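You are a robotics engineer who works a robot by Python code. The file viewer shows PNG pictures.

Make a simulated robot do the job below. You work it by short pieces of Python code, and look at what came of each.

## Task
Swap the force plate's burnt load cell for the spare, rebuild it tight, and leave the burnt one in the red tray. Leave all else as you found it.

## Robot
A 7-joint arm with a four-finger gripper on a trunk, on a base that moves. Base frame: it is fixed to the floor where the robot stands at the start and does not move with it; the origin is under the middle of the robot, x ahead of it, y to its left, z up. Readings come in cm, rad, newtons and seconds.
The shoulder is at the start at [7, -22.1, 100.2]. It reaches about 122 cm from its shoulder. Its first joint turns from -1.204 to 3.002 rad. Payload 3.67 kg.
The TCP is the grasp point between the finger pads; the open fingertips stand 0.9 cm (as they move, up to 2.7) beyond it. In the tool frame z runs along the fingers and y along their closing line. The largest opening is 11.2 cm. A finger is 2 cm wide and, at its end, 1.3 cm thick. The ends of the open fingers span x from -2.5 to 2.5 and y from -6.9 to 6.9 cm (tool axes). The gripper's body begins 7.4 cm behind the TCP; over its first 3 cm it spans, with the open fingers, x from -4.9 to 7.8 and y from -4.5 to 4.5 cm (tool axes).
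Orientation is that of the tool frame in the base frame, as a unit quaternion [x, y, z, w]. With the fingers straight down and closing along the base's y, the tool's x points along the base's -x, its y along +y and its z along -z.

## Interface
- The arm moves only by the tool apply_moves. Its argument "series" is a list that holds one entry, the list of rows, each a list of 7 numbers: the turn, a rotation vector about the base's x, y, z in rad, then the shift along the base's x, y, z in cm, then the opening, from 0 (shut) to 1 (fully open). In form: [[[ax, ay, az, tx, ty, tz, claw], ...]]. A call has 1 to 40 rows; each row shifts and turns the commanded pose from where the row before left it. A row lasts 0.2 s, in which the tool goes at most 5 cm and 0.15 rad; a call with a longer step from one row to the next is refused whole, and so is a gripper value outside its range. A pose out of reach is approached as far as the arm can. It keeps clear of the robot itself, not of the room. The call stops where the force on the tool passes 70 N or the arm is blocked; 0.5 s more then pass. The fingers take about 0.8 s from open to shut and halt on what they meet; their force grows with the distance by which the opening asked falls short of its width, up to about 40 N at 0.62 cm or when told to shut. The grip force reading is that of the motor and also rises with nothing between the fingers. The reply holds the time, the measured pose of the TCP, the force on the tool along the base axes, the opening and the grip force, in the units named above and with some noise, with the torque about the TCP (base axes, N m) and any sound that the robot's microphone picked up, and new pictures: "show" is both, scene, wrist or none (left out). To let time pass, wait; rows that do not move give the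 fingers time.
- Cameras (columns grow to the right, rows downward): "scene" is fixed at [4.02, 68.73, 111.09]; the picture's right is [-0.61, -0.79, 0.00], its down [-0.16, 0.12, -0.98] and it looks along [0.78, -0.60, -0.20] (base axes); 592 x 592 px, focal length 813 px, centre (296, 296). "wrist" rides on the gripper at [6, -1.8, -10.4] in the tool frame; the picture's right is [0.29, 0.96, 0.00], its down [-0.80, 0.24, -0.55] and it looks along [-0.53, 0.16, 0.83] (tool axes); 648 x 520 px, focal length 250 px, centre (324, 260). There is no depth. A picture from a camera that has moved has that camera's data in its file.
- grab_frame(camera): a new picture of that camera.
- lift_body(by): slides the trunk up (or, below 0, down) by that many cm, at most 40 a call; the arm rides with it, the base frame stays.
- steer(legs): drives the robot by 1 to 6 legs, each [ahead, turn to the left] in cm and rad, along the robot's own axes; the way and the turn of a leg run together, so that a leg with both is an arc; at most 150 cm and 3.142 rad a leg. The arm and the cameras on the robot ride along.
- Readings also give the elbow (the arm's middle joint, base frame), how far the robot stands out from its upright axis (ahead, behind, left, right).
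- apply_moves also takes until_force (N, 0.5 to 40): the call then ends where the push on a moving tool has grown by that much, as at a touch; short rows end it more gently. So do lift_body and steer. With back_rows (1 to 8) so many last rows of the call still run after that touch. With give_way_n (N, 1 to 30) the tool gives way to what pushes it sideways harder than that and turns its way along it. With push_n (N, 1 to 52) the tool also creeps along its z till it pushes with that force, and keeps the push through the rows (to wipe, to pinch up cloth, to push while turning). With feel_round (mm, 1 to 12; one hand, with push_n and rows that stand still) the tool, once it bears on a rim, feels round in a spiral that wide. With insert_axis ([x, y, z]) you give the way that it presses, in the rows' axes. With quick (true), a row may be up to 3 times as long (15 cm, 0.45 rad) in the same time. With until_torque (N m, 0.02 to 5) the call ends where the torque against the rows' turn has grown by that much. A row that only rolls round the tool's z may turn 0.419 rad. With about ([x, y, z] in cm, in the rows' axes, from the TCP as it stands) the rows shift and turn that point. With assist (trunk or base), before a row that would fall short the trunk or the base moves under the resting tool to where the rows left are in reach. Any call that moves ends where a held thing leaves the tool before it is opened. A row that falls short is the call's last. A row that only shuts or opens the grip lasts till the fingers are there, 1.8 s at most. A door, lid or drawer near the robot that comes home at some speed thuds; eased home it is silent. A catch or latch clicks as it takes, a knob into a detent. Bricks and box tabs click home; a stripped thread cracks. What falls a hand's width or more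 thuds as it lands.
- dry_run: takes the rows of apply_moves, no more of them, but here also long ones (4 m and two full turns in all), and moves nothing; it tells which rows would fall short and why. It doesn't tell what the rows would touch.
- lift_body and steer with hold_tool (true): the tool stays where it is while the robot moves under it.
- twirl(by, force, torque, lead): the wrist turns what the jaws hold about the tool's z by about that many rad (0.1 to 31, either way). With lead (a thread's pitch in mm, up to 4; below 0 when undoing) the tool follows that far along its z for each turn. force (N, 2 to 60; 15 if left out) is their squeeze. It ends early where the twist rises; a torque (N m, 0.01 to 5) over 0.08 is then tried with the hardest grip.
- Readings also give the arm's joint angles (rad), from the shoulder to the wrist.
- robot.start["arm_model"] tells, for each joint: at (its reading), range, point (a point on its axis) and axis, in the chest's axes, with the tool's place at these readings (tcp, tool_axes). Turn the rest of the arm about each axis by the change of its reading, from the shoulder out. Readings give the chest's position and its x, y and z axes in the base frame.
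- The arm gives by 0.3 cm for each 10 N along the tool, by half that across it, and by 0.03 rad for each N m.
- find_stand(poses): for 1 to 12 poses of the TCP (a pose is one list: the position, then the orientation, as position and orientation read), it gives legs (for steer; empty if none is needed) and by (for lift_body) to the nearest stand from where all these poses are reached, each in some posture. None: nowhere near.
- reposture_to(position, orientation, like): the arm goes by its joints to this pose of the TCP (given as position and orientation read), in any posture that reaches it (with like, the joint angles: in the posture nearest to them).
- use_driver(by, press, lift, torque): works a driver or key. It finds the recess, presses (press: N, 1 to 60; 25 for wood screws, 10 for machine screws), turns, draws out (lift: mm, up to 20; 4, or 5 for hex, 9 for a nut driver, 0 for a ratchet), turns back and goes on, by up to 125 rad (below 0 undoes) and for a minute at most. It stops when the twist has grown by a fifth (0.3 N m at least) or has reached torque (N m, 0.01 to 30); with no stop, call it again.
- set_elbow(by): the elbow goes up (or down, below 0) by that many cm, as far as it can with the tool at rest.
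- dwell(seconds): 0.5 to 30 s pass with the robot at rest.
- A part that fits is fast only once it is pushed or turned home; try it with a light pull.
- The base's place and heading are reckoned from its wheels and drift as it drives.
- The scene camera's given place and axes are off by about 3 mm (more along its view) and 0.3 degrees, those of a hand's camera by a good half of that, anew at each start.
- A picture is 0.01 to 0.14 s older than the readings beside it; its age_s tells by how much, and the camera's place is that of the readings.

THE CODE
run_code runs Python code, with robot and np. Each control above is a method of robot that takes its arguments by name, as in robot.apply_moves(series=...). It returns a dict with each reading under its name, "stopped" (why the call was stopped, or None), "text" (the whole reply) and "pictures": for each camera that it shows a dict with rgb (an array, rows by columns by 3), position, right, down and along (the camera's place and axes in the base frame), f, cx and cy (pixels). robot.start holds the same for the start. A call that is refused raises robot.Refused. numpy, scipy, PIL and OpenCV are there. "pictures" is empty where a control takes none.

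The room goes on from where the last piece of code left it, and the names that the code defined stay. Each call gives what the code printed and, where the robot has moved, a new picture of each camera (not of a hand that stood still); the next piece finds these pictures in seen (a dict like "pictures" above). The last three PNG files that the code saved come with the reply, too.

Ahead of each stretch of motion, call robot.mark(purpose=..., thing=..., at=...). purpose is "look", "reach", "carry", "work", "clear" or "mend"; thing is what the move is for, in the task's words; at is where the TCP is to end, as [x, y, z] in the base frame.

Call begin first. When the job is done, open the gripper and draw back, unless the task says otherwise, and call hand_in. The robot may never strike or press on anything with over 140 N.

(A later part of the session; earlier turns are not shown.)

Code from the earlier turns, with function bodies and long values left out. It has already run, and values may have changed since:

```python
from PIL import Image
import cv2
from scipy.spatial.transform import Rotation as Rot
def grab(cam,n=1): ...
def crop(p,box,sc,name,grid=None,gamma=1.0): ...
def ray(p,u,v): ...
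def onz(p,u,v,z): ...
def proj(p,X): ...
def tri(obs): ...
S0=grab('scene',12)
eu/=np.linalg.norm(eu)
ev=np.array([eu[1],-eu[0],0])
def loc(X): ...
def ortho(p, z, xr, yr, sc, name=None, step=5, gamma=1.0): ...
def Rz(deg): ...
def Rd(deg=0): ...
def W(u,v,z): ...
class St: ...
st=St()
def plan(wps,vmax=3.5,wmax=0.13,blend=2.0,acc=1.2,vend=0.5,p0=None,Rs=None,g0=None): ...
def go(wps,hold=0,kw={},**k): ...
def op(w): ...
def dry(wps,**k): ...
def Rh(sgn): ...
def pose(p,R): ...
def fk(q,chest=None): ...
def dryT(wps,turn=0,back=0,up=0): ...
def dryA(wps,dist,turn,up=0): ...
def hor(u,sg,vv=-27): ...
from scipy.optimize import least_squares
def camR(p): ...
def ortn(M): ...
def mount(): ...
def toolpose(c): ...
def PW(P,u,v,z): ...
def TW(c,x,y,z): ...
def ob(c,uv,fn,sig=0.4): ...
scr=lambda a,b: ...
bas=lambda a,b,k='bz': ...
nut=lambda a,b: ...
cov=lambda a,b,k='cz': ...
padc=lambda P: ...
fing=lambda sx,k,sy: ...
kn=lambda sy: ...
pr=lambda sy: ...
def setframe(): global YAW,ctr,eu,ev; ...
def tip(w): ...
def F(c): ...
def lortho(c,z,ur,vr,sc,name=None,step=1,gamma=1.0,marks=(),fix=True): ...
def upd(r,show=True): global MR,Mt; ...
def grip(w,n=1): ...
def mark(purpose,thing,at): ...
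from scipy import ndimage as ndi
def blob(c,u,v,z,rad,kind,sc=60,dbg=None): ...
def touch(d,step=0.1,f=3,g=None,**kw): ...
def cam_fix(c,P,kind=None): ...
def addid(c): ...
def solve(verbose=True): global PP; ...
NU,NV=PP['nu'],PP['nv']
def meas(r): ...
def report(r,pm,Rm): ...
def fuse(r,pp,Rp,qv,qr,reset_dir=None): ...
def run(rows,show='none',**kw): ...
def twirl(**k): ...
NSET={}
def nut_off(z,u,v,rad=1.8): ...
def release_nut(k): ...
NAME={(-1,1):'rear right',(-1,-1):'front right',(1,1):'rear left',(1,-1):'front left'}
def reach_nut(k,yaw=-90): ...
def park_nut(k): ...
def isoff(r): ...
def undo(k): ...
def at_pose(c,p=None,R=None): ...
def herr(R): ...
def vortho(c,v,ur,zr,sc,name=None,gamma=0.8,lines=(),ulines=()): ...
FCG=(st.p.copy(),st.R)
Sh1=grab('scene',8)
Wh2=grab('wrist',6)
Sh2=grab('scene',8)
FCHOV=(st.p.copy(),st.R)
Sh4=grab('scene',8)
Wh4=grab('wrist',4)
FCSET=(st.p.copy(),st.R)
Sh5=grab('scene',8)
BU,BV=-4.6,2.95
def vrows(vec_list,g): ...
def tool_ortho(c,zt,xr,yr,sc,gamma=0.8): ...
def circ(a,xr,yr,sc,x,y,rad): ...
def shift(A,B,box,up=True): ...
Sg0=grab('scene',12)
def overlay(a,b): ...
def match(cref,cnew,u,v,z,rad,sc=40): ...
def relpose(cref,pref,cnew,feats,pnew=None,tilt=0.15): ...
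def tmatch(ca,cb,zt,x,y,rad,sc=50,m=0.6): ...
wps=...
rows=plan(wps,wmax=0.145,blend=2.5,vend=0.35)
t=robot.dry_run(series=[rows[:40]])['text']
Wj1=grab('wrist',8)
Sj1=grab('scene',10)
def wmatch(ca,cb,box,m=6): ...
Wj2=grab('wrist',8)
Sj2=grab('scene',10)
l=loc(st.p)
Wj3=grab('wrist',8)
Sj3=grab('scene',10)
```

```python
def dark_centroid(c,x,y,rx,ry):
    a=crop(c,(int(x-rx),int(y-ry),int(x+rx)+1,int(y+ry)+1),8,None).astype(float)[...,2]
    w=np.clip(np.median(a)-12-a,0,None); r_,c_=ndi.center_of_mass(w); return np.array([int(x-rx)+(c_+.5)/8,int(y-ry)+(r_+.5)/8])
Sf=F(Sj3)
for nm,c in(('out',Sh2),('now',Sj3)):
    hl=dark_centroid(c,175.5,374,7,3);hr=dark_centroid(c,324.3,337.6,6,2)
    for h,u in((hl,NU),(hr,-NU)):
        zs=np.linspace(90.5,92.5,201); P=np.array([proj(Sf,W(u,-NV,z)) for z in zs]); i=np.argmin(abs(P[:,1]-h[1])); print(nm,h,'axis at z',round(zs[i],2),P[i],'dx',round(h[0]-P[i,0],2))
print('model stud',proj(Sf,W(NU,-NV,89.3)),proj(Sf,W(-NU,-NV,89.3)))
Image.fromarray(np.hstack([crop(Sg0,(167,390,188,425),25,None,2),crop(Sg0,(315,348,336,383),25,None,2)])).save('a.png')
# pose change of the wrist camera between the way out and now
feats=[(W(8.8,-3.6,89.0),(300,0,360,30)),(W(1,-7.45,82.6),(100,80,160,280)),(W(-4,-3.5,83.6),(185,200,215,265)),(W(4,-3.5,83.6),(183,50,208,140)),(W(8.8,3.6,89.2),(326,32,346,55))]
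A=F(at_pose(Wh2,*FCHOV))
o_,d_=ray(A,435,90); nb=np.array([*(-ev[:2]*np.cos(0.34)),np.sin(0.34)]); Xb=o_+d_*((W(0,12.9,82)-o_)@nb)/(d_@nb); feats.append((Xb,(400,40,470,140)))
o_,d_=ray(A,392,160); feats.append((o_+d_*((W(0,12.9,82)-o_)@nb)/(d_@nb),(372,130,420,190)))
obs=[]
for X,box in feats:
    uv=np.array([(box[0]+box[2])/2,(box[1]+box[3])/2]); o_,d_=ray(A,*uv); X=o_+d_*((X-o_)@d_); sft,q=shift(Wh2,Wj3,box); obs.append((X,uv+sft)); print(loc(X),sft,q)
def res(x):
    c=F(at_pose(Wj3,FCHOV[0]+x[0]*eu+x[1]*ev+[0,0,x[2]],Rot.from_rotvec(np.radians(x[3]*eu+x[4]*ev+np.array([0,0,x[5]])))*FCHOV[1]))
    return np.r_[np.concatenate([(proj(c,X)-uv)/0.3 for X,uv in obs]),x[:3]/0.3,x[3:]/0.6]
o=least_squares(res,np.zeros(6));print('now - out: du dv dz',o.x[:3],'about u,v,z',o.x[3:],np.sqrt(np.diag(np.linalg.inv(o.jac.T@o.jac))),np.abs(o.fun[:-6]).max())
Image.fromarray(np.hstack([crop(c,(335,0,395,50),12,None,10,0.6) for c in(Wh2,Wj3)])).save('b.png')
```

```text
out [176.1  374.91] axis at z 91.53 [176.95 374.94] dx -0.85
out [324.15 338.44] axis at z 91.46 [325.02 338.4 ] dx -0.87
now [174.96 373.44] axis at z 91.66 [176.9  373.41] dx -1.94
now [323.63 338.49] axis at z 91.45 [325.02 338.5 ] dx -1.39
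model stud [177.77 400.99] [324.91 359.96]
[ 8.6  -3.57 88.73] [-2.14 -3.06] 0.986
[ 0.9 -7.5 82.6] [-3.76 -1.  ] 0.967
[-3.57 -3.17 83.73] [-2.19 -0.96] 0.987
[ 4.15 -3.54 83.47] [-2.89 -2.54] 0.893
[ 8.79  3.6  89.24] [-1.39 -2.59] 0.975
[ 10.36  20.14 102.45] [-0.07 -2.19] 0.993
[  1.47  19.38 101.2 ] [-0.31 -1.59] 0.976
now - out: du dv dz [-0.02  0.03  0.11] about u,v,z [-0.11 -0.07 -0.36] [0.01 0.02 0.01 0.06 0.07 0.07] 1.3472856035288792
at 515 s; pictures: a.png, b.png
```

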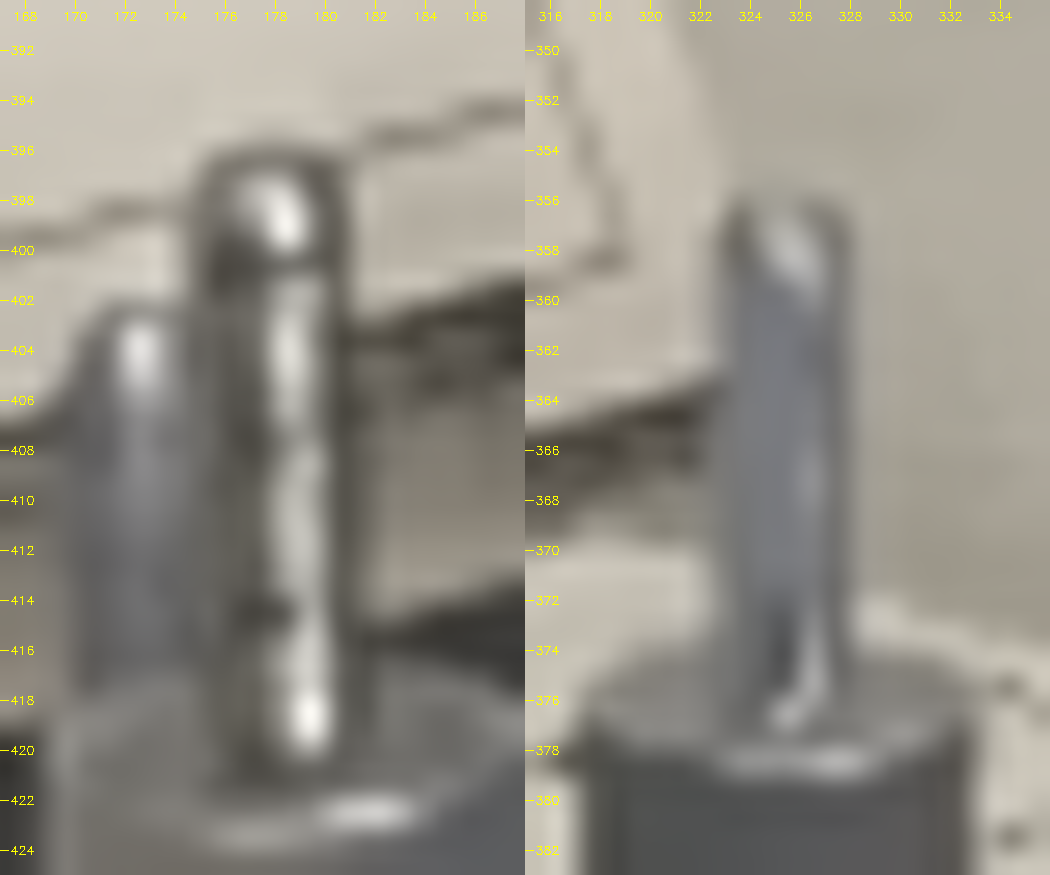

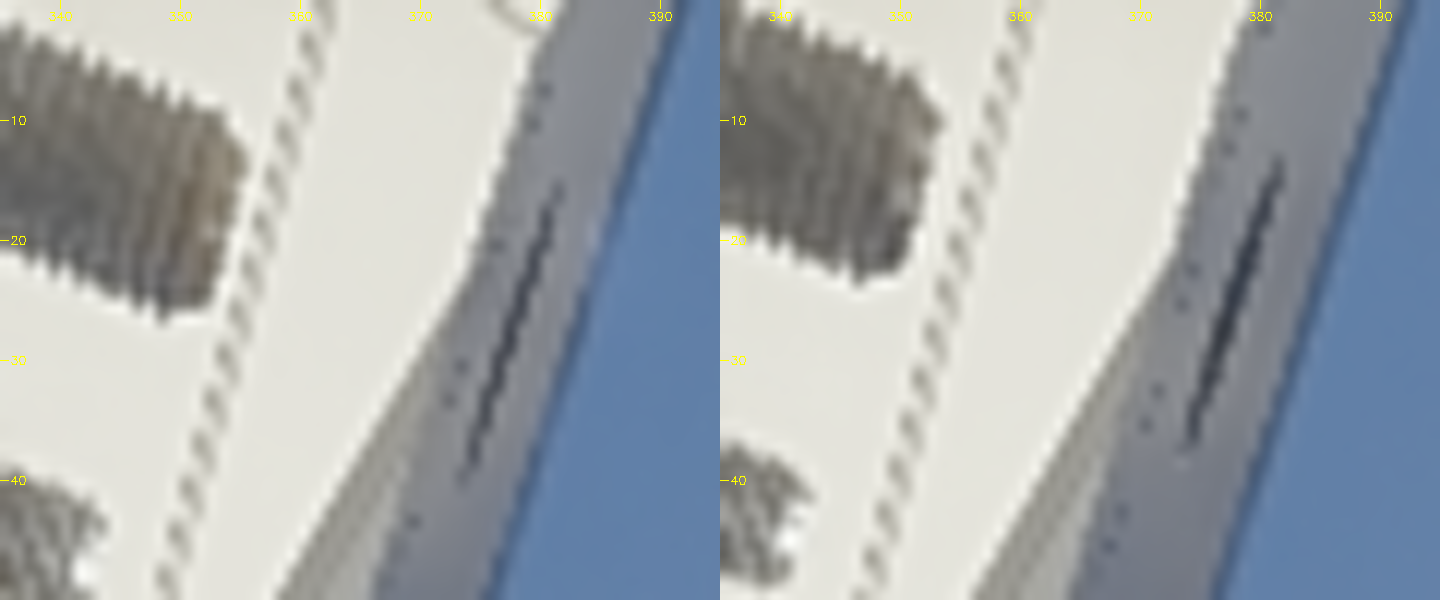

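```python
def onv(c,uv,v):
    o_,d_=ray(c,*uv); t=(v-loc(o_)[1])/(d_@ev); return loc(o_+t*d_),loc(o_)
c=F(at_pose(Wj3))
h,o_=onv(c,(377.6,25.3),-NV); s1=onv(c,(351.7,15.3),-NV)[0]; s2=onv(c,(336,10.2),-NV)[0]
print('hole',h,'stud',s1,s2,'cam',o_)
k=(h[0]-o_[0])/(h[1]-o_[1])
# hole offset du - k*dv = h-stud ; 0.71du+0.70dv=0.158
print(np.linalg.solve([[1,-k],[0.71,0.70]],[h[0]-s1[0],0.158]))
vortho(at_pose(Wj3),-NV,(7,10.5),(87.5,92),200,'a.png',gamma=0.6,ulines=(8.8,));
```

```text
hole [ 8.86 -3.59 90.79] stud [ 8.84 -3.59 89.65] [ 8.8  -3.59 88.98] cam [  5.94 -17.68  89.34]
[0.06 0.16]
at 515 s; pictures: a.png
```

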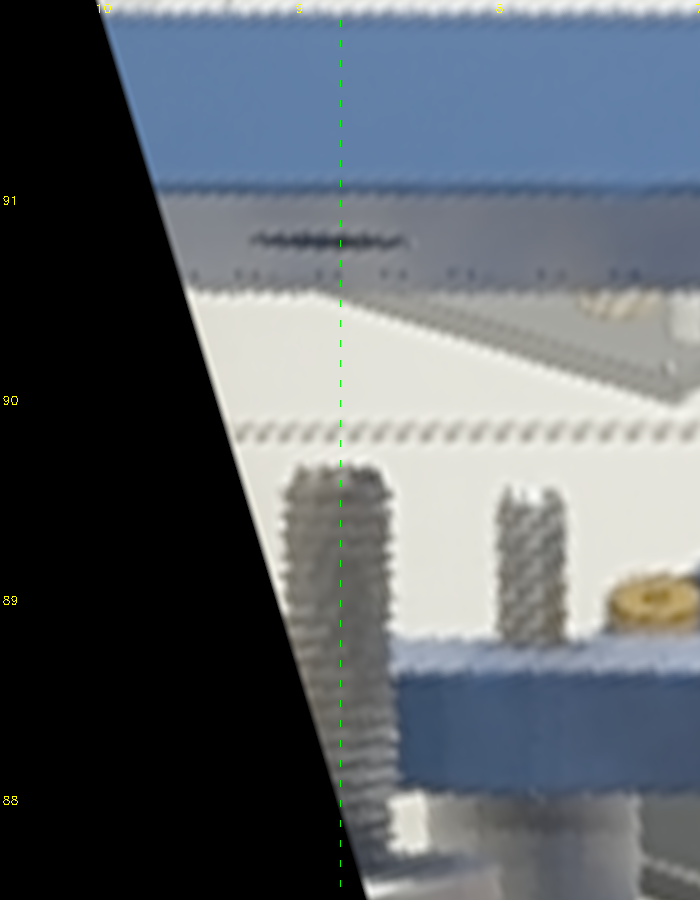

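```python
rows=vrows([-0.04*eu-0.09*ev+np.array([0,0,-0.3]),-0.03*eu-0.06*ev+np.array([0,0,-0.3]),[0,0,-0.25]],0)
run(rows+vrows([[0,0,-0.12]]*6+[[0,0,-0.18]]*12,0),until_force=4)
Wj4=grab('wrist',8);Sj4=grab('scene',10)
print('hand vs first grasp px',shift(Sh1,Sj4,(270,385,400,470)))
Image.fromarray(np.vstack([crop(c,(90,335,370,445),5,None,20,0.8) for c in(Sh1,Sj4)])).save('a.png')
vortho(at_pose(Wj4),-5.8,(-12,12),(85,92),62,'b.png',lines=(PP['cz'],PP['cz0']));
```

```text
t 519.5 est [-0.07 -7.27 88.15] [ 69.41 -69.29 -69.29] meas [-0.07 -7.27 88.15] [ 69.38 -69.51 -69.34] 
    F [-1.2, 1.5, 1.6] T [-0.12, -0.04, -0.06] w 0.79 gf 40.5 q7 1.148 stop stopped in row 19: the force on the tool changed by as much as was asked; the commanded po []
hand vs first grasp px (array([ 0.15, -0.24]), 0.981)
at 519 s; pictures: scene, wrist, a.png, b.png
```

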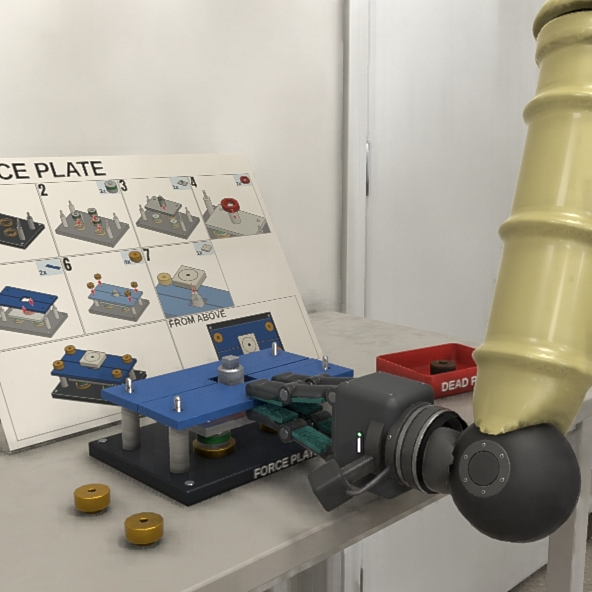

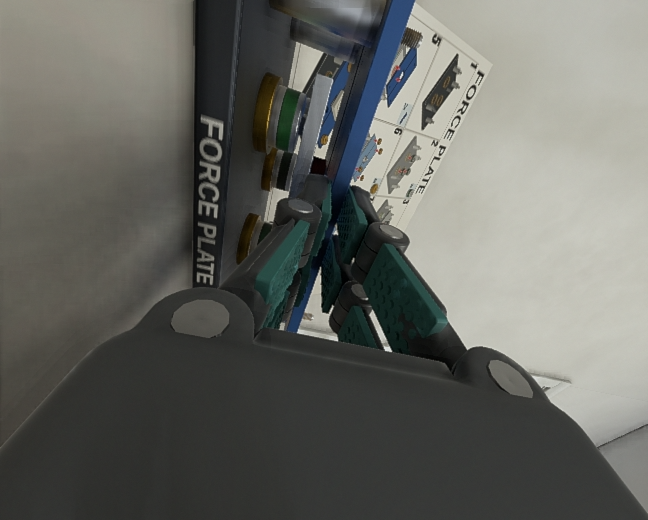

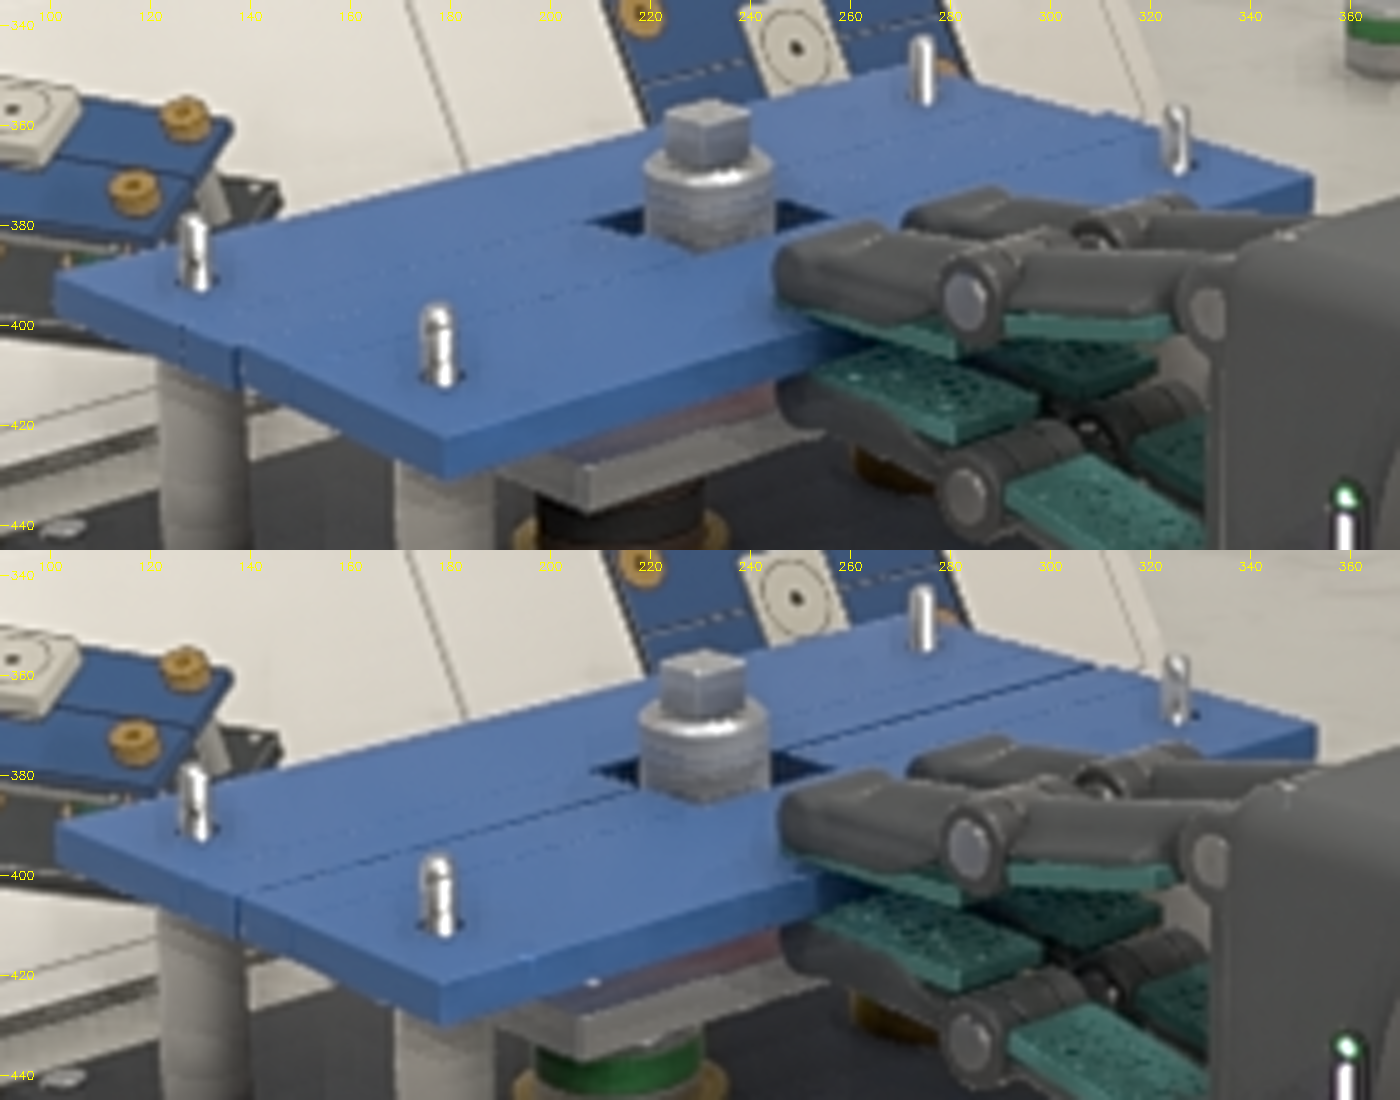

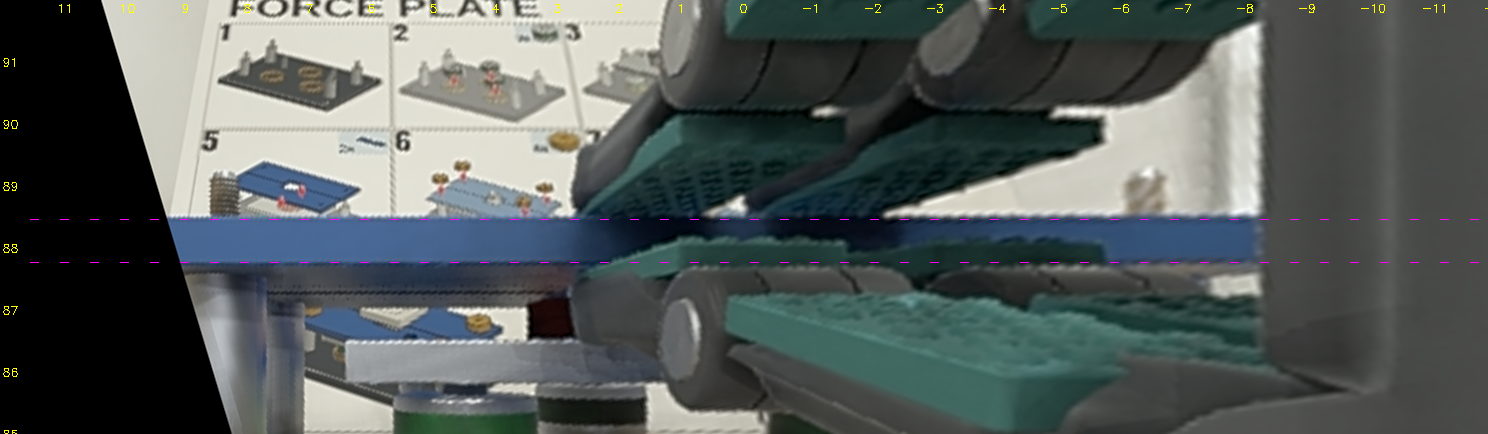

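```python
mark('clear','front cover half',st.p-2.8*ev)
grip(1.8)
k=(1,-1); nl=loc(NSET[k][0]); NZP=85.1
mark('reach',NAME[k]+' thumb nut',W(nl[0],nl[1],NZP))
pre=vrows([-0.6*ev,-1.1*ev,-1.1*ev],st.g); p1=st.p-2.8*ev
Rm_=lambda f:Rot.from_rotvec(f*(Rd(0)*Rh(1).inv()).as_rotvec())*Rh(1)
wps=[(W(0,-12.5,91),None,None),(W(13,-12,93),Rm_(0.8),op(3.4)),(W(nl[0],nl[1],90),Rd(0),op(4.0)),(W(nl[0],nl[1],NZP),None,None)]
rows=pre+plan(wps,wmax=0.145,blend=2.0,p0=p1,vend=0.35); t=robot.dry_run(series=[rows[:40]])['text'];print(len(rows),t)
def nut_in_tool(c,zt,dbg=None,R0=1.385):
    """centre of the nut's top face in tool x,y from its outline (far half and sides), at tool depth zt"""
    sc=80;rad=2.2; a=tool_ortho(c,zt,(-rad,rad),(-rad,rad),sc,1.0).astype(float)
    g=a.mean(2); hole=ndi.gaussian_filter(g,3)
    y=(a[...,0]-a[...,2])/(a.sum(2)/3+25); y=ndi.gaussian_filter(y,1.5)
    cx=cy=0.0
    for it in range(3):
        pts=[]
        for th in np.radians(np.arange(100,261,4)):
            rs=np.arange(1.05,1.8,0.01); xs=cx+rs*np.cos(th); ys=cy+rs*np.sin(th)
            pr=ndi.map_coordinates(y,[(xs+rad)*sc-.5,(rad-ys)*sc-.5],order=1); d=-np.gradient(pr); i=d.argmax()
            if d[i]>0.012: pts.append((xs[i],ys[i]))
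        pts=np.array(pts); pts=pts[np.abs(pts[:,1])<1.12]
        o=least_squares(lambda x:(np.hypot(pts[:,0]-x[0],pts[:,1]-x[1])-R0),[cx,cy],loss='soft_l1',f_scale=0.02); cx,cy=o.x
    if dbg is not None:
        b=(255*(a/255)**0.7).astype(np.uint8).copy(); circ(b,(-rad,rad),(-rad,rad),sc,cx,cy,R0); circ(b,(-rad,rad),(-rad,rad),sc,cx,cy,0.33); dbg.append(b)
    return np.array([cx,cy])
if t.startswith('every'):
    r=run(rows); print(r['joint angles'],r['elbow'])
    Wk0=grab('wrist',8);Sk0=grab('scene',10)
    dbg=[];print(nut_in_tool(Wk0,NZP-83.64,dbg)); Image.fromarray(cv2.resize(dbg[0],None,fx=2,fy=2)).save('a.png')
    crop(Sk0,(90,330,370,470),5,'b.png',20,0.8)
```

```text
t 520.0 est [-0.08 -7.26 88.14] [ 69.4  -69.31 -69.29] meas [-0.08 -7.26 88.13] [ 69.37 -69.51 -69.34] 
    F [-0.8, -0.1, -0.9] T [0.03, 0.0, 0.0] w 1.79 gf 0.1 q7 1.148 stop  ['mean force: [0.01, 0.14, 0.69]']
24 every row is in reach
t 525.2 est [16.46 -9.56 85.14] [ 0.01  0.08 -0.12] meas [16.44 -9.59 85.17] [ 0.04  0.28 -0.41] 
    F [0.7, 0.8, 0.5] T [-0.04, -0.01, 0.01] w 3.93 gf 0.1 q7 -1.791 stop  []
[2.093, 0.04, 0.944, 1.405, 2.25, 1.155, -1.791] [46.49, 0.09, 124.65]
[ 0.02 -0.11]
at 525 s; pictures: scene, wrist, a.png, b.png
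```

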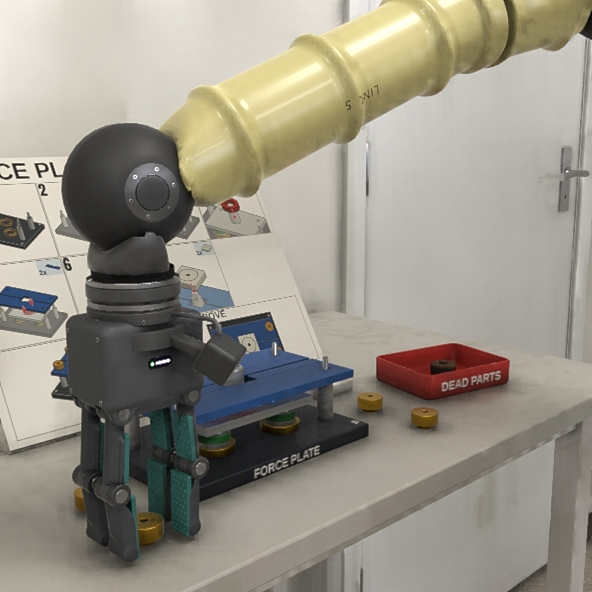

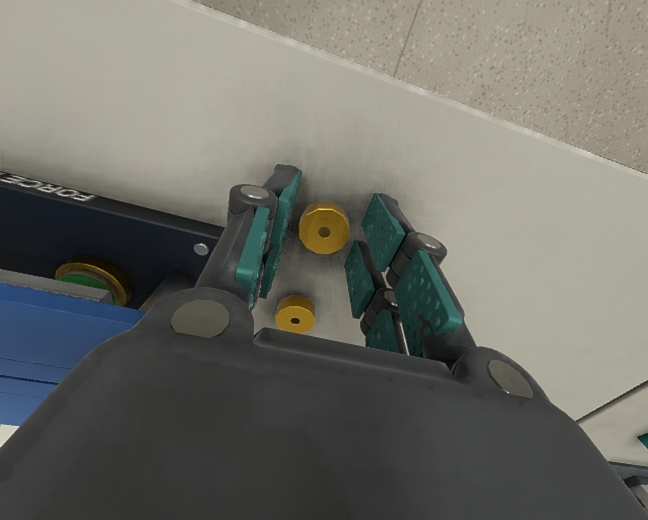

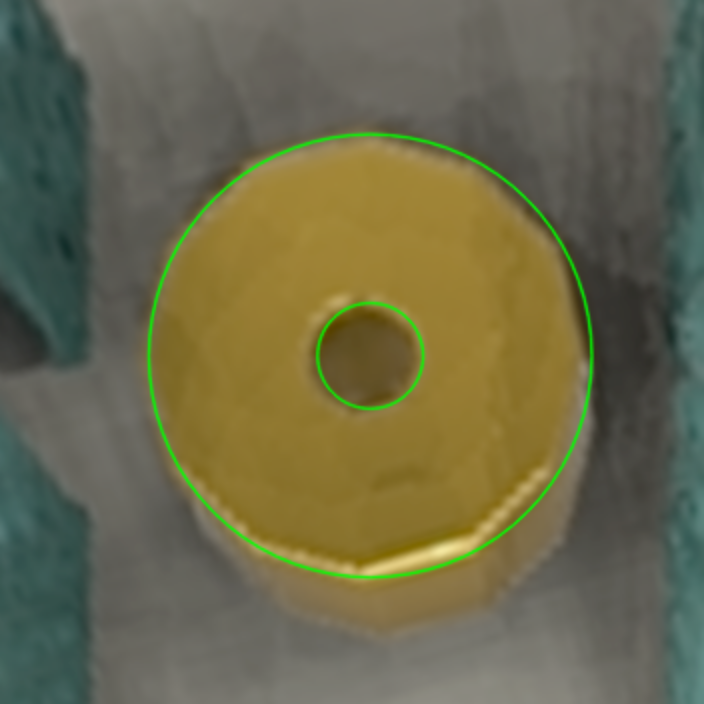

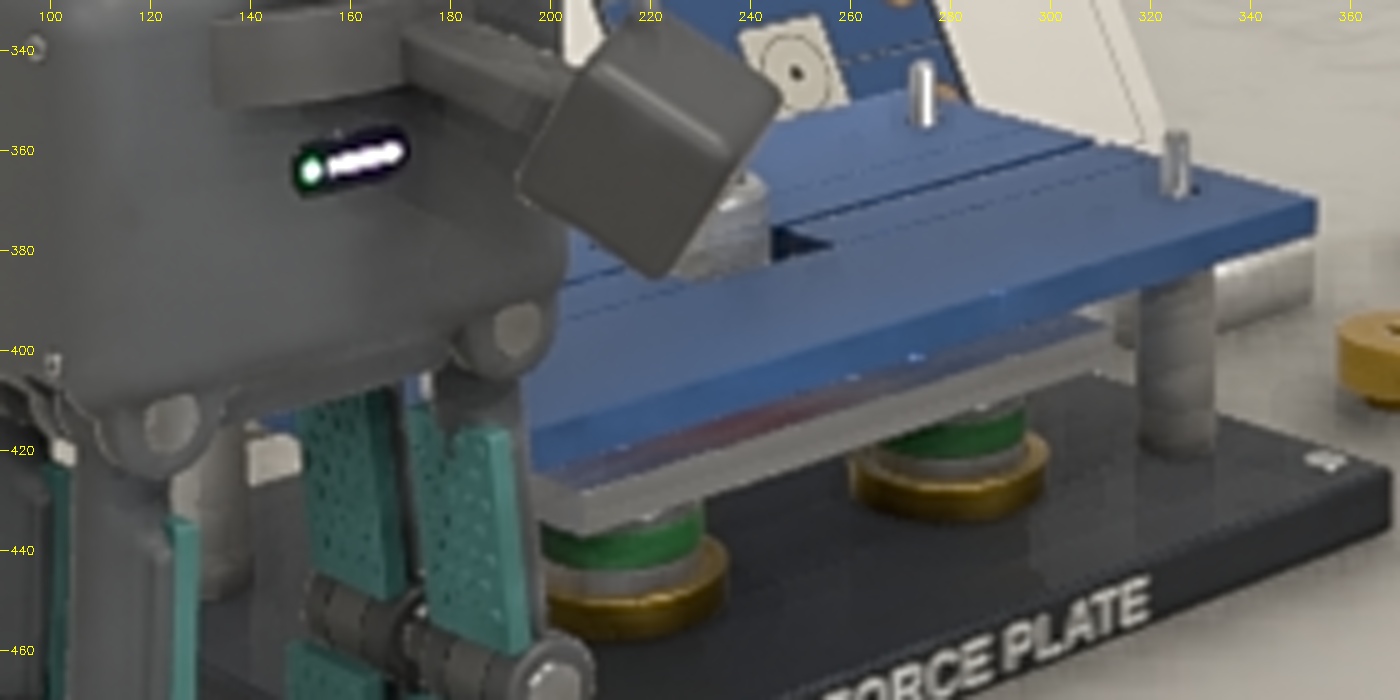

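```python
def nut_hole(c,zt,dbg=None):
    sc=100;rad=0.9; a=tool_ortho(c,zt,(-rad,rad),(-rad,rad),sc,1.0).astype(float); g=ndi.gaussian_filter(a[...,0],2)
    bg=np.median(g); m=g<bg-0.45*(bg-np.percentile(g,3)); m=ndi.binary_fill_holes(m); L,n=ndi.label(m); m=L==1+np.argmax(ndi.sum(m,L,range(1,n+1)))
    r_,c_=ndi.center_of_mass(m); q=np.array([(r_+.5)/sc-rad,rad-(c_+.5)/sc])
    if dbg is not None:
        b=tool_ortho(c,zt,(-2,2),(-2,2),sc,0.7); circ(b,(-2,2),(-2,2),sc,*q,1.385); circ(b,(-2,2),(-2,2),sc,*q,0.33); dbg.append(b)
    return q,2*np.sqrt(m.sum()/np.pi)/sc
def carry_nut(k):
    u,v=k[0]*NU,k[1]*NV; l=loc(st.p)
    mark('carry',NAME[k]+' thumb nut',W(u,v,91.9))
    r=go([(W(l[0],l[1],95.2),None,None),(W(u,v,95.4),Rd(0),None),(W(u,v,93.3),None,None)],blend=1.8,vmax=3.2,vend=0.35)
    return grab('wrist',8),grab('scene',10)
grip(0,1)
Wk1,Sk1=carry_nut(k)
dbg=[];print(nut_hole(Wk1,1.5,dbg))
a=lortho(at_pose(Wk1),PP['cz'],(-12,13),(-8,8),56,marks=[(NU,-NV,.3),(-NU,-NV,.3),(NU,NV,.3),(-NU,NV,.3)],name='a.png')
Image.fromarray(np.hstack([dbg[0],crop(Sk1,(153,375,203,425),8,None,10,0.8)])).save('b.png')
```

```text
t 525.7 est [16.45 -9.57 85.13] [ 0.03  0.13 -0.19] meas [16.44 -9.58 85.13] [ 0.1   0.29 -0.41] 
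    F [1.3, 0.3, 0.5] T [0.0, -0.03, 0.01] w 2.32 gf 39.1 q7 -1.792 stop  ['mean force: [-0.33, 0.18, -0.06]']
t 528.2 est [ 8.83 -3.59 93.28] [-0.04 -0.03  0.01] meas [ 8.9  -3.59 93.24] [-0.2  -0.16  0.05] 
    F [-0.1, 0.2, 0.3] T [-0.01, -0.03, 0.02] w 2.32 gf 39.6 q7 -1.922 stop  []
(array([ 0.03, -0.02]), np.float64(0.633602737095569))
at 528 s; pictures: scene, wrist, a.png, b.png
```

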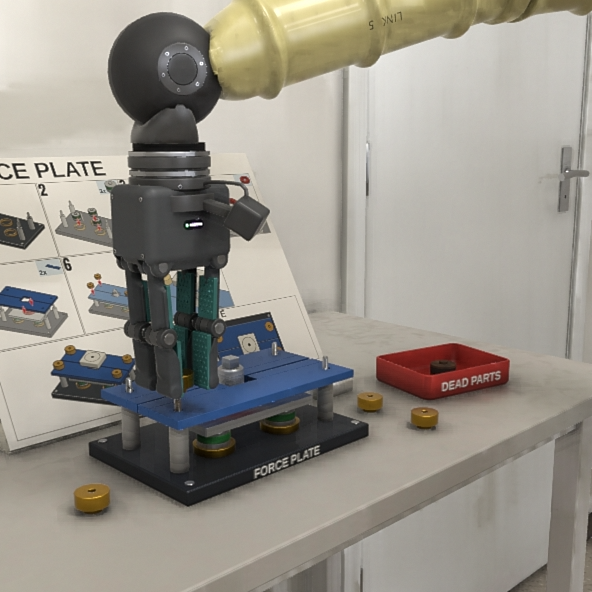

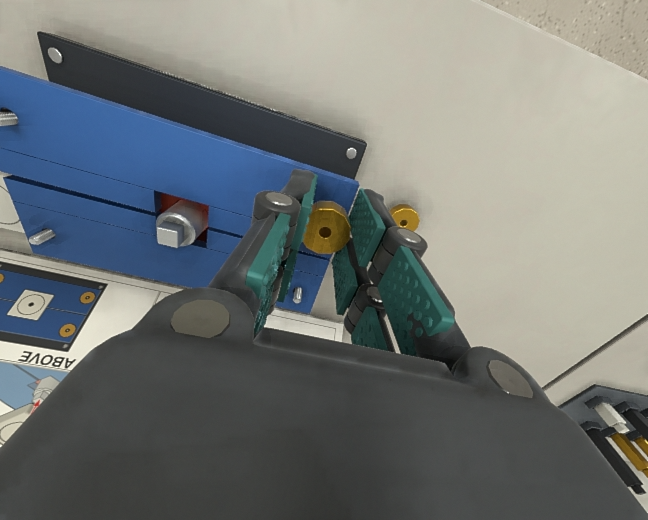

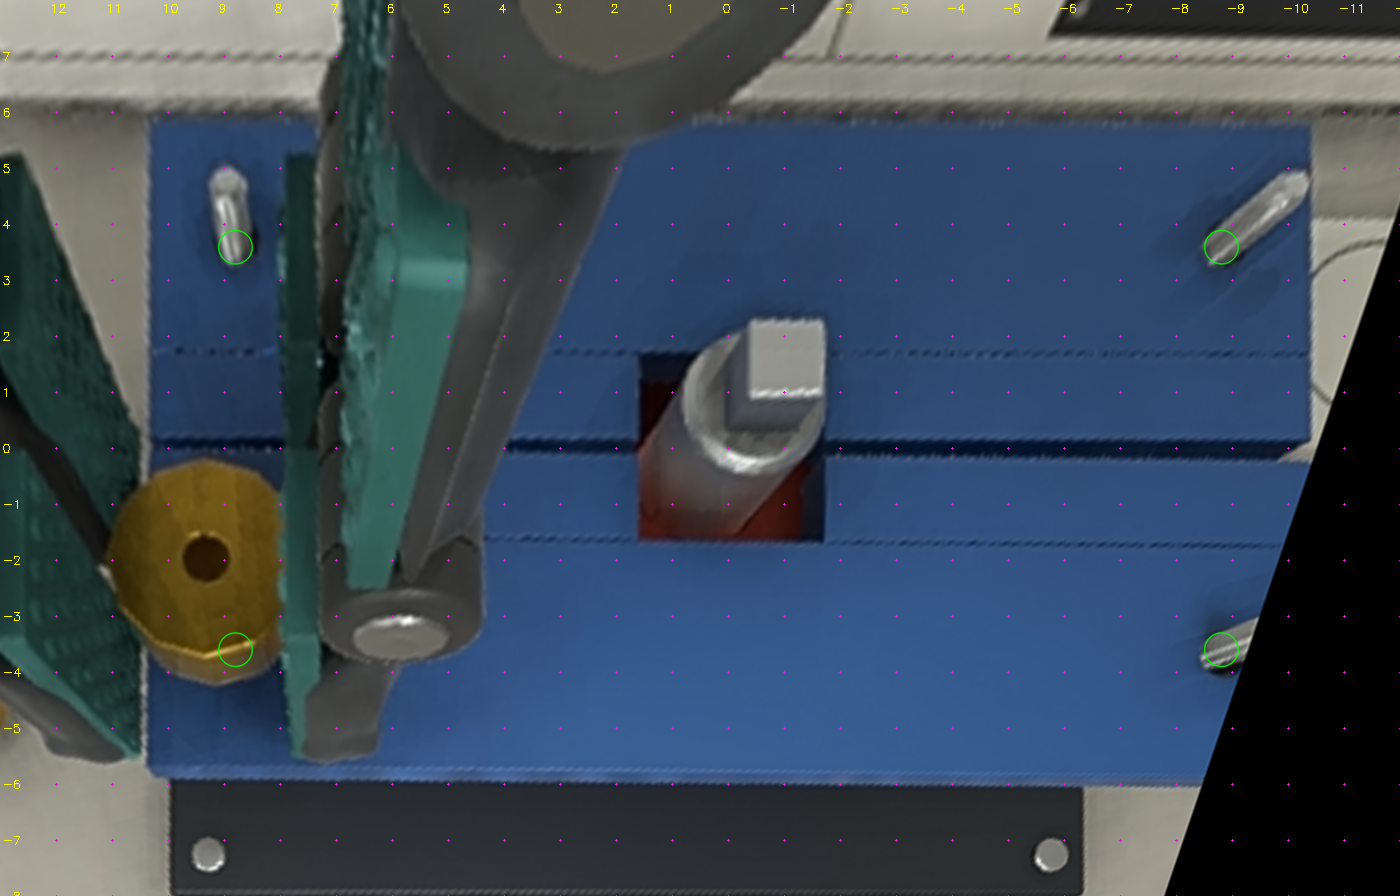

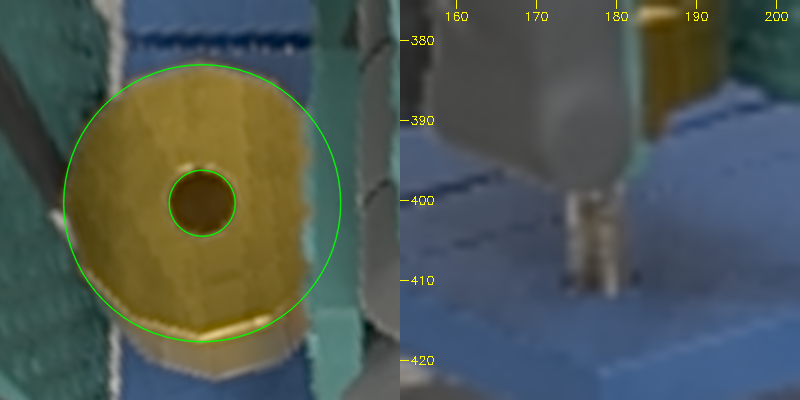

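```python
def localize(c,obs,pnew=None):
    pnew=(st.p,st.R) if pnew is None else pnew
    def mk(x): return pnew[0]+x[0]*eu+x[1]*ev+[0,0,x[2]],Rot.from_rotvec(np.radians(x[3]*eu+x[4]*ev+np.array([0,0,x[5]])))*pnew[1]
    def res(x):
        q=F(at_pose(c,*mk(x))); return np.r_[np.concatenate([(proj(q,X)-uv)/sg for X,uv,sg in obs]),x[:3]/0.08,x[3:5]/0.18,x[5]/0.3]
    o=least_squares(res,np.zeros(6)); print('   true-est',o.x[:3],'turn',o.x[3:],'sd',np.sqrt(np.diag(np.linalg.inv(o.jac.T@o.jac)))[:3],'res',np.abs(o.fun[:-6]).max().round(1)); return mk(o.x)
def screw_obs(c,lst):
    cc=at_pose(c); out=[]
    for a,b in lst:
        q,d,uv=blob(cc,a*PP['su'],b*PP['sv'],PP['szz'],0.7,'bright'); print('   screw',(a,b),q-[a*PP['su'],b*PP['sv']],round(d,2))
        if 0.55<d<0.9: out.append((W(a*PP['su'],b*PP['sv'],PP['szz']),uv,0.4))
    return out
obs=screw_obs(Wk1,[(1,-1),(-1,-1)])
ZT=89.67
Image.fromarray(np.hstack([lortho(at_pose(Wk1),ZT,(a*NU-1,a*NU+1),(b*NV-1.5,b*NV+1),200,marks=[(a*NU,b*NV,.2)]) for a,b in((1,1),(-1,1))])).save('a.png')
p,R=localize(Wk1,obs); h,_=nut_hole(Wk1,1.5); print('nut at',loc(p+R.apply([h[0],h[1],3.1])),'stud',NU,-NV)
```

```text
screw (1, -1) [ 0.01 -0.03] 0.74
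   screw (-1, -1) [ 0.03 -0.01] 0.76
   true-est [-0.01  0.02  0.01] turn [-0.02 -0.02 -0.05] sd [0.04 0.04 0.05] res 0.1
nut at [ 8.8  -3.59 90.19] stud 8.802915871143508 -3.5944393525229437
at 528 s; pictures: a.png
```

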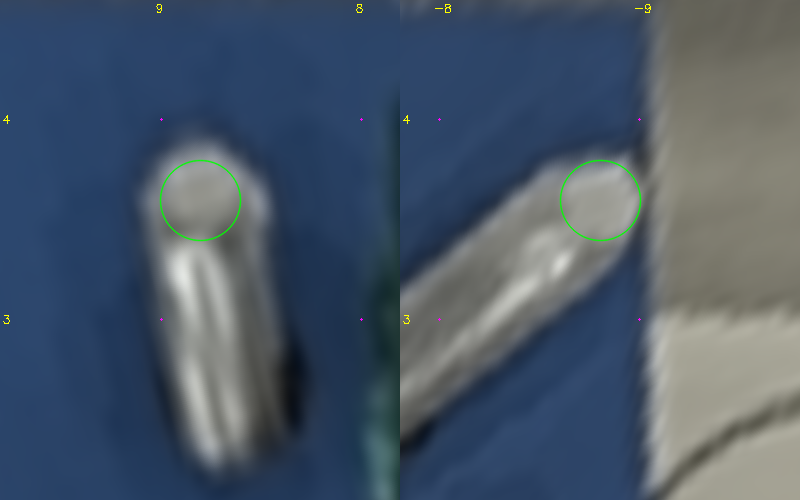

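```python
r=touch([0,0,-2.1],0.12,3)
Wk2=grab('wrist',6);Sk2=grab('scene',8)
dbg=[];print(nut_hole(Wk2,1.5,dbg))
Image.fromarray(np.hstack([dbg[0],crop(Sk2,(153,380,203,430),8,None,10,0.8)])).save('b.png')
```

```text
t 529.8 est [ 8.86 -3.61 92.77] [-0.06 -0.06  0.01] meas [ 8.95 -3.66 92.77] [-0.16 -0.21  0.01] 
    F [0.4, -0.1, -0.5] T [-0.05, -0.01, 0.0] w 2.32 gf 40.2 q7 -1.92 stop stopped in row 6: the force on the tool changed by as much as was asked; the commanded pos []
(array([ 0.03, -0.02]), np.float64(0.6338036575817024))
at 530 s; pictures: scene, wrist, b.png
```

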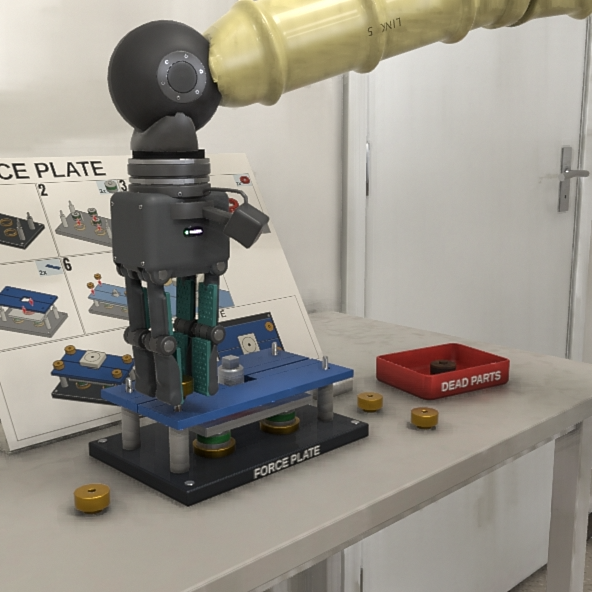

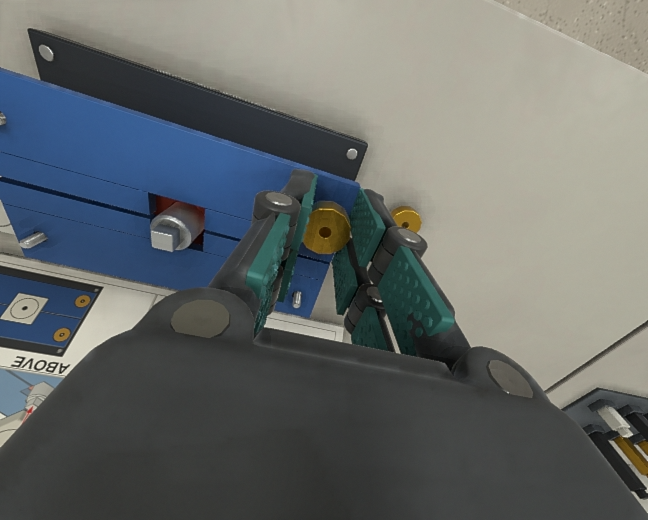

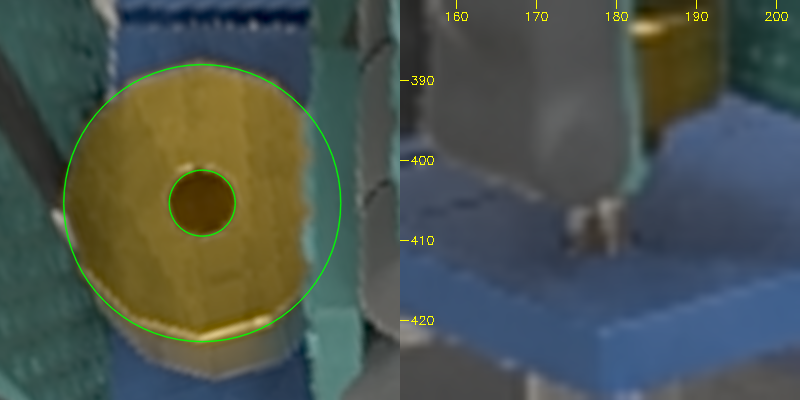

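```python
obs=screw_obs(Wk2,[(1,-1),(-1,-1)])
Image.fromarray(np.hstack([lortho(at_pose(Wk2),ZT,(a*NU-1,a*NU+1),(b*NV-1.5,b*NV+1),200,marks=[(a*NU,b*NV,.2)]) for a,b in((1,1),(-1,1))])).save('a.png')
p,R=localize(Wk2,obs); h,_=nut_hole(Wk2,1.5); print('nut at',loc(p+R.apply([h[0],h[1],3.1])),'stud',NU,-NV)
Image.fromarray(np.hstack([crop(c,(153,370,203,420),10,None,10,0.7) for c in(S0,Sk1,Sk2)])).save('b.png')
```

```text
screw (1, -1) [ 0.02 -0.08] 0.74
   screw (-1, -1) [-0.   -0.07] 0.76
   true-est [-0.02  0.07 -0.01] turn [-0.06  0.01  0.  ] sd [0.04 0.03 0.05] res 0.3
nut at [ 8.83 -3.57 89.65] stud 8.802915871143508 -3.5944393525229437
at 530 s; pictures: a.png, b.png
```

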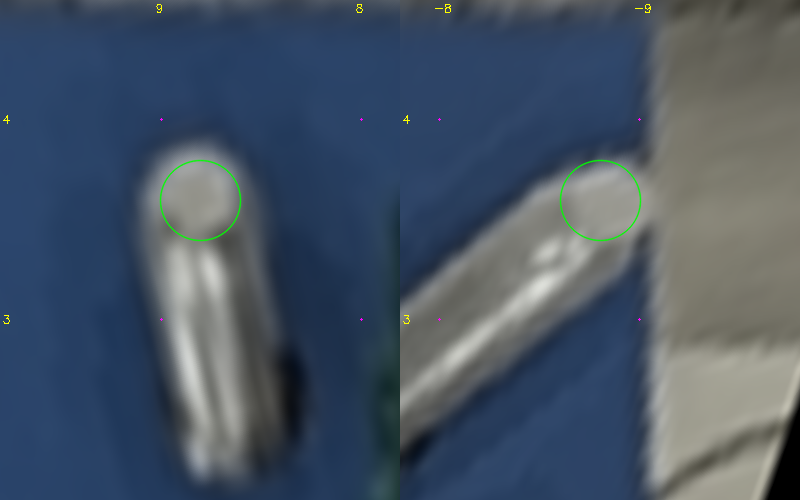

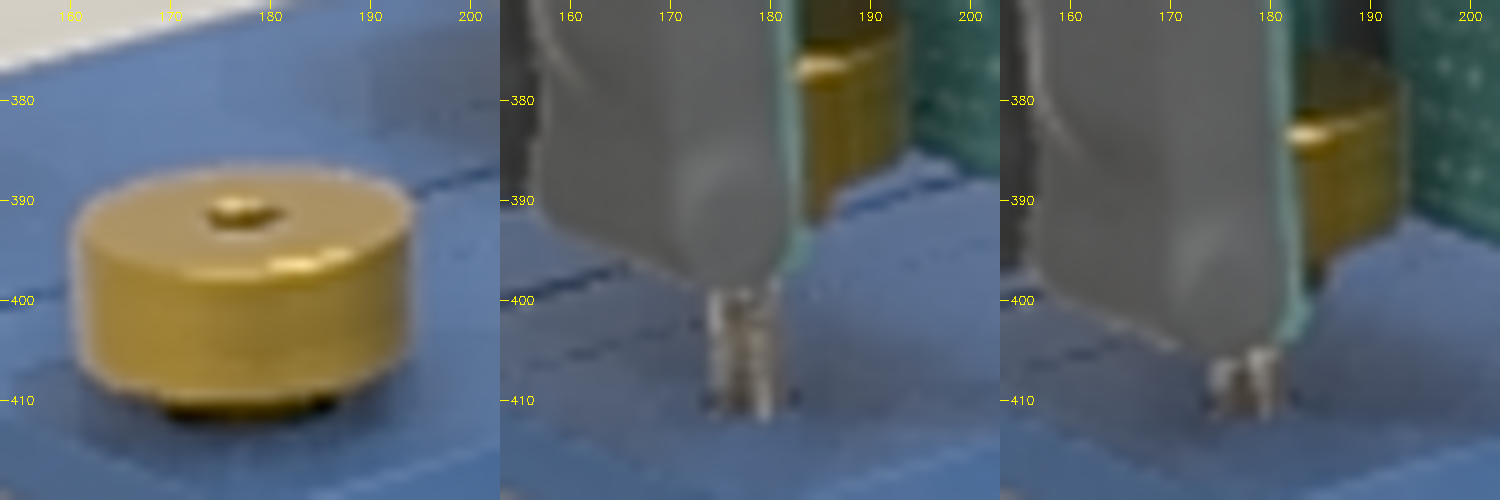

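```python
mark('work','start front left thumb nut on its stud',st.p+[0,0,-0.9])
r=run([[0,0,0,0,0,0,0]]*3,push_n=6,feel_round=3)
print(r['text'])
Wk3=grab('wrist',6);Sk3=grab('scene',8)
dbg=[];print(nut_hole(Wk3,1.5,dbg))
Image.fromarray(np.hstack([dbg[0],crop(Sk3,(153,375,203,425),8,None,10,0.8)])).save('b.png')
```

```text
(pose off the prediction by [-0.03 -0.06 -0.78] )
t 543.6 est [ 8.81 -3.64 92.03] [-0.06 -0.25 -0.42] meas [ 8.81 -3.64 91.98] [-0.05 -0.32 -0.58] 
    F [1.0, -3.1, 1.5] T [-0.01, -0.04, -0.01] w 2.32 gf 39.6 q7 -1.892 stop stopped in row 3: it sank and bears again, or is held from two sides; the commanded pose i ['mean force: [0.49, 0.62, 4.47]', 'the tool went since the first touch: [-0.01, -0.01, -0.02]']
t: 543.6
position: [60.65, 37.52, 91.94]
orientation: [-0.058, 0.998, 0.0, 0.003]
contact_force: [1.0, -3.1, 1.5]
mean force: [0.49, 0.62, 4.47]
ft_torque: [-0.01, -0.04, -0.01]
gripper_width: 2.32
gripper_force: 39.6
joint angles: [2.136, 0.183, 0.972, 1.403, 2.227, 1.264, -1.892]
elbow: [48.19, -6.98, 126.74]
joints allow a turn about the tool's z of: [5.236, -1.222]
the tool went since the first touch: [-0.01, -0.01, -0.02]
trunk travel left (down, up): [-45.3, 38.7]
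robot x, y, heading: [-10.77, -1.73, 0.424]
stands out: [87.7, 28.0, 30.0, 38.1]
chest position: [-10.7, -2.36, 100.49]
chest axes: [[0.9119, 0.4104, -0.0002], [-0.4104, 0.9119, 0.0006], [0.0005, -0.0005, 1.0]]
stopped in row 3: it sank and bears again, or is held from two sides; the commanded pose is now the measured one
(array([ 0.03, -0.01]), np.float64(0.6366098861070273))
at 544 s; pictures: scene, wrist, b.png
```

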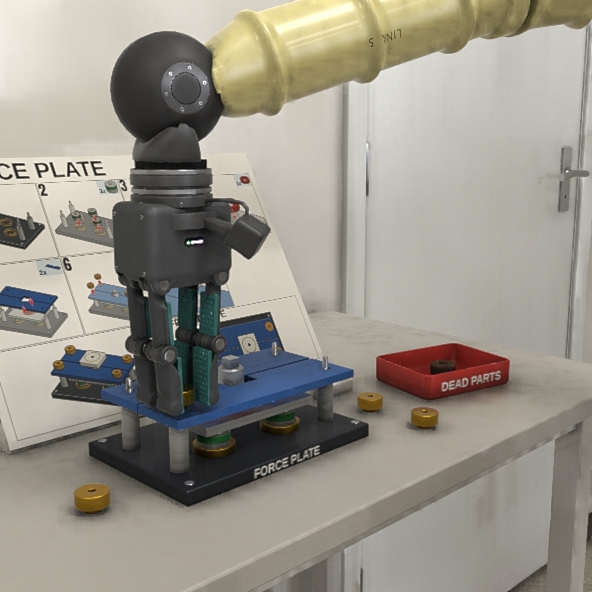

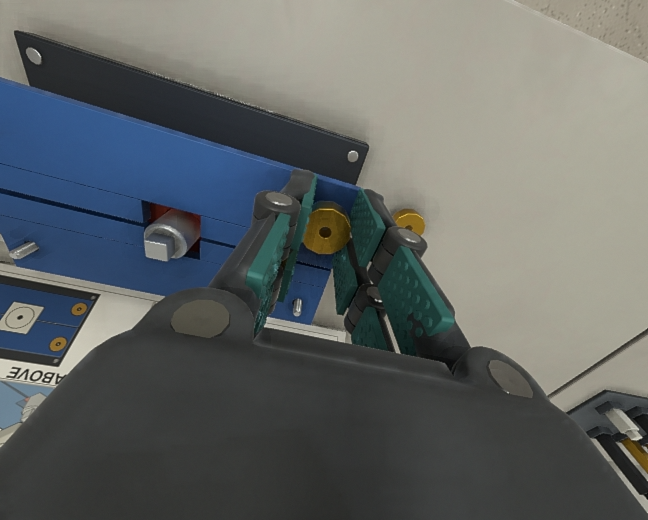

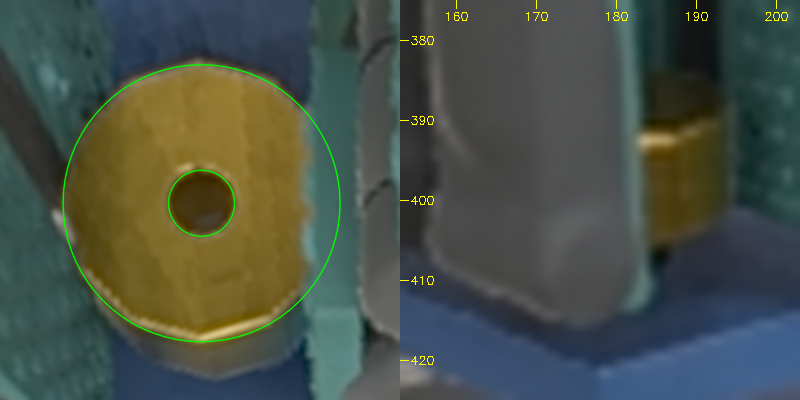

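```python
mark('work','tighten front left thumb nut',st.p+[0,0,-0.35])
for i in range(2):
    r=twirl(by=28,force=20,lead=1.0)
    if r['stopped']: break
print(r['stopped'])
Wk4=grab('wrist',6);Sk4=grab('scene',8)
Image.fromarray(np.hstack([crop(c,(153,375,203,425),12,None,10,0.7) for c in(S0,Sk4)])).save('b.png')
lortho(at_pose(Wk4),PP['nz'],(NU-2,NU+2),(-NV-2,-NV+2),150,'a.png',gamma=0.7,marks=[(NU,-NV,1.4)]);
```

```text
t 611.1 est [ 8.8  -3.62 91.32] [  0.19  -0.05 -93.73] meas [ 8.79 -3.61 91.32] [  0.37  -0.01 -93.73] 
    F [-0.2, -0.7, 1.3] T [0.0, 0.02, 0.01] w 3.56 gf 0.0 q7 -0.166 stop it turns too hard, or the strokes slip, at about 0.59 N m ['mean force: [-0.5, -0.11, 0.06]', 'fingers rolled: 19.391', 'strokes: 9']
it turns too hard, or the strokes slip, at about 0.59 N m
at 611 s; pictures: scene, wrist, b.png, a.png
```

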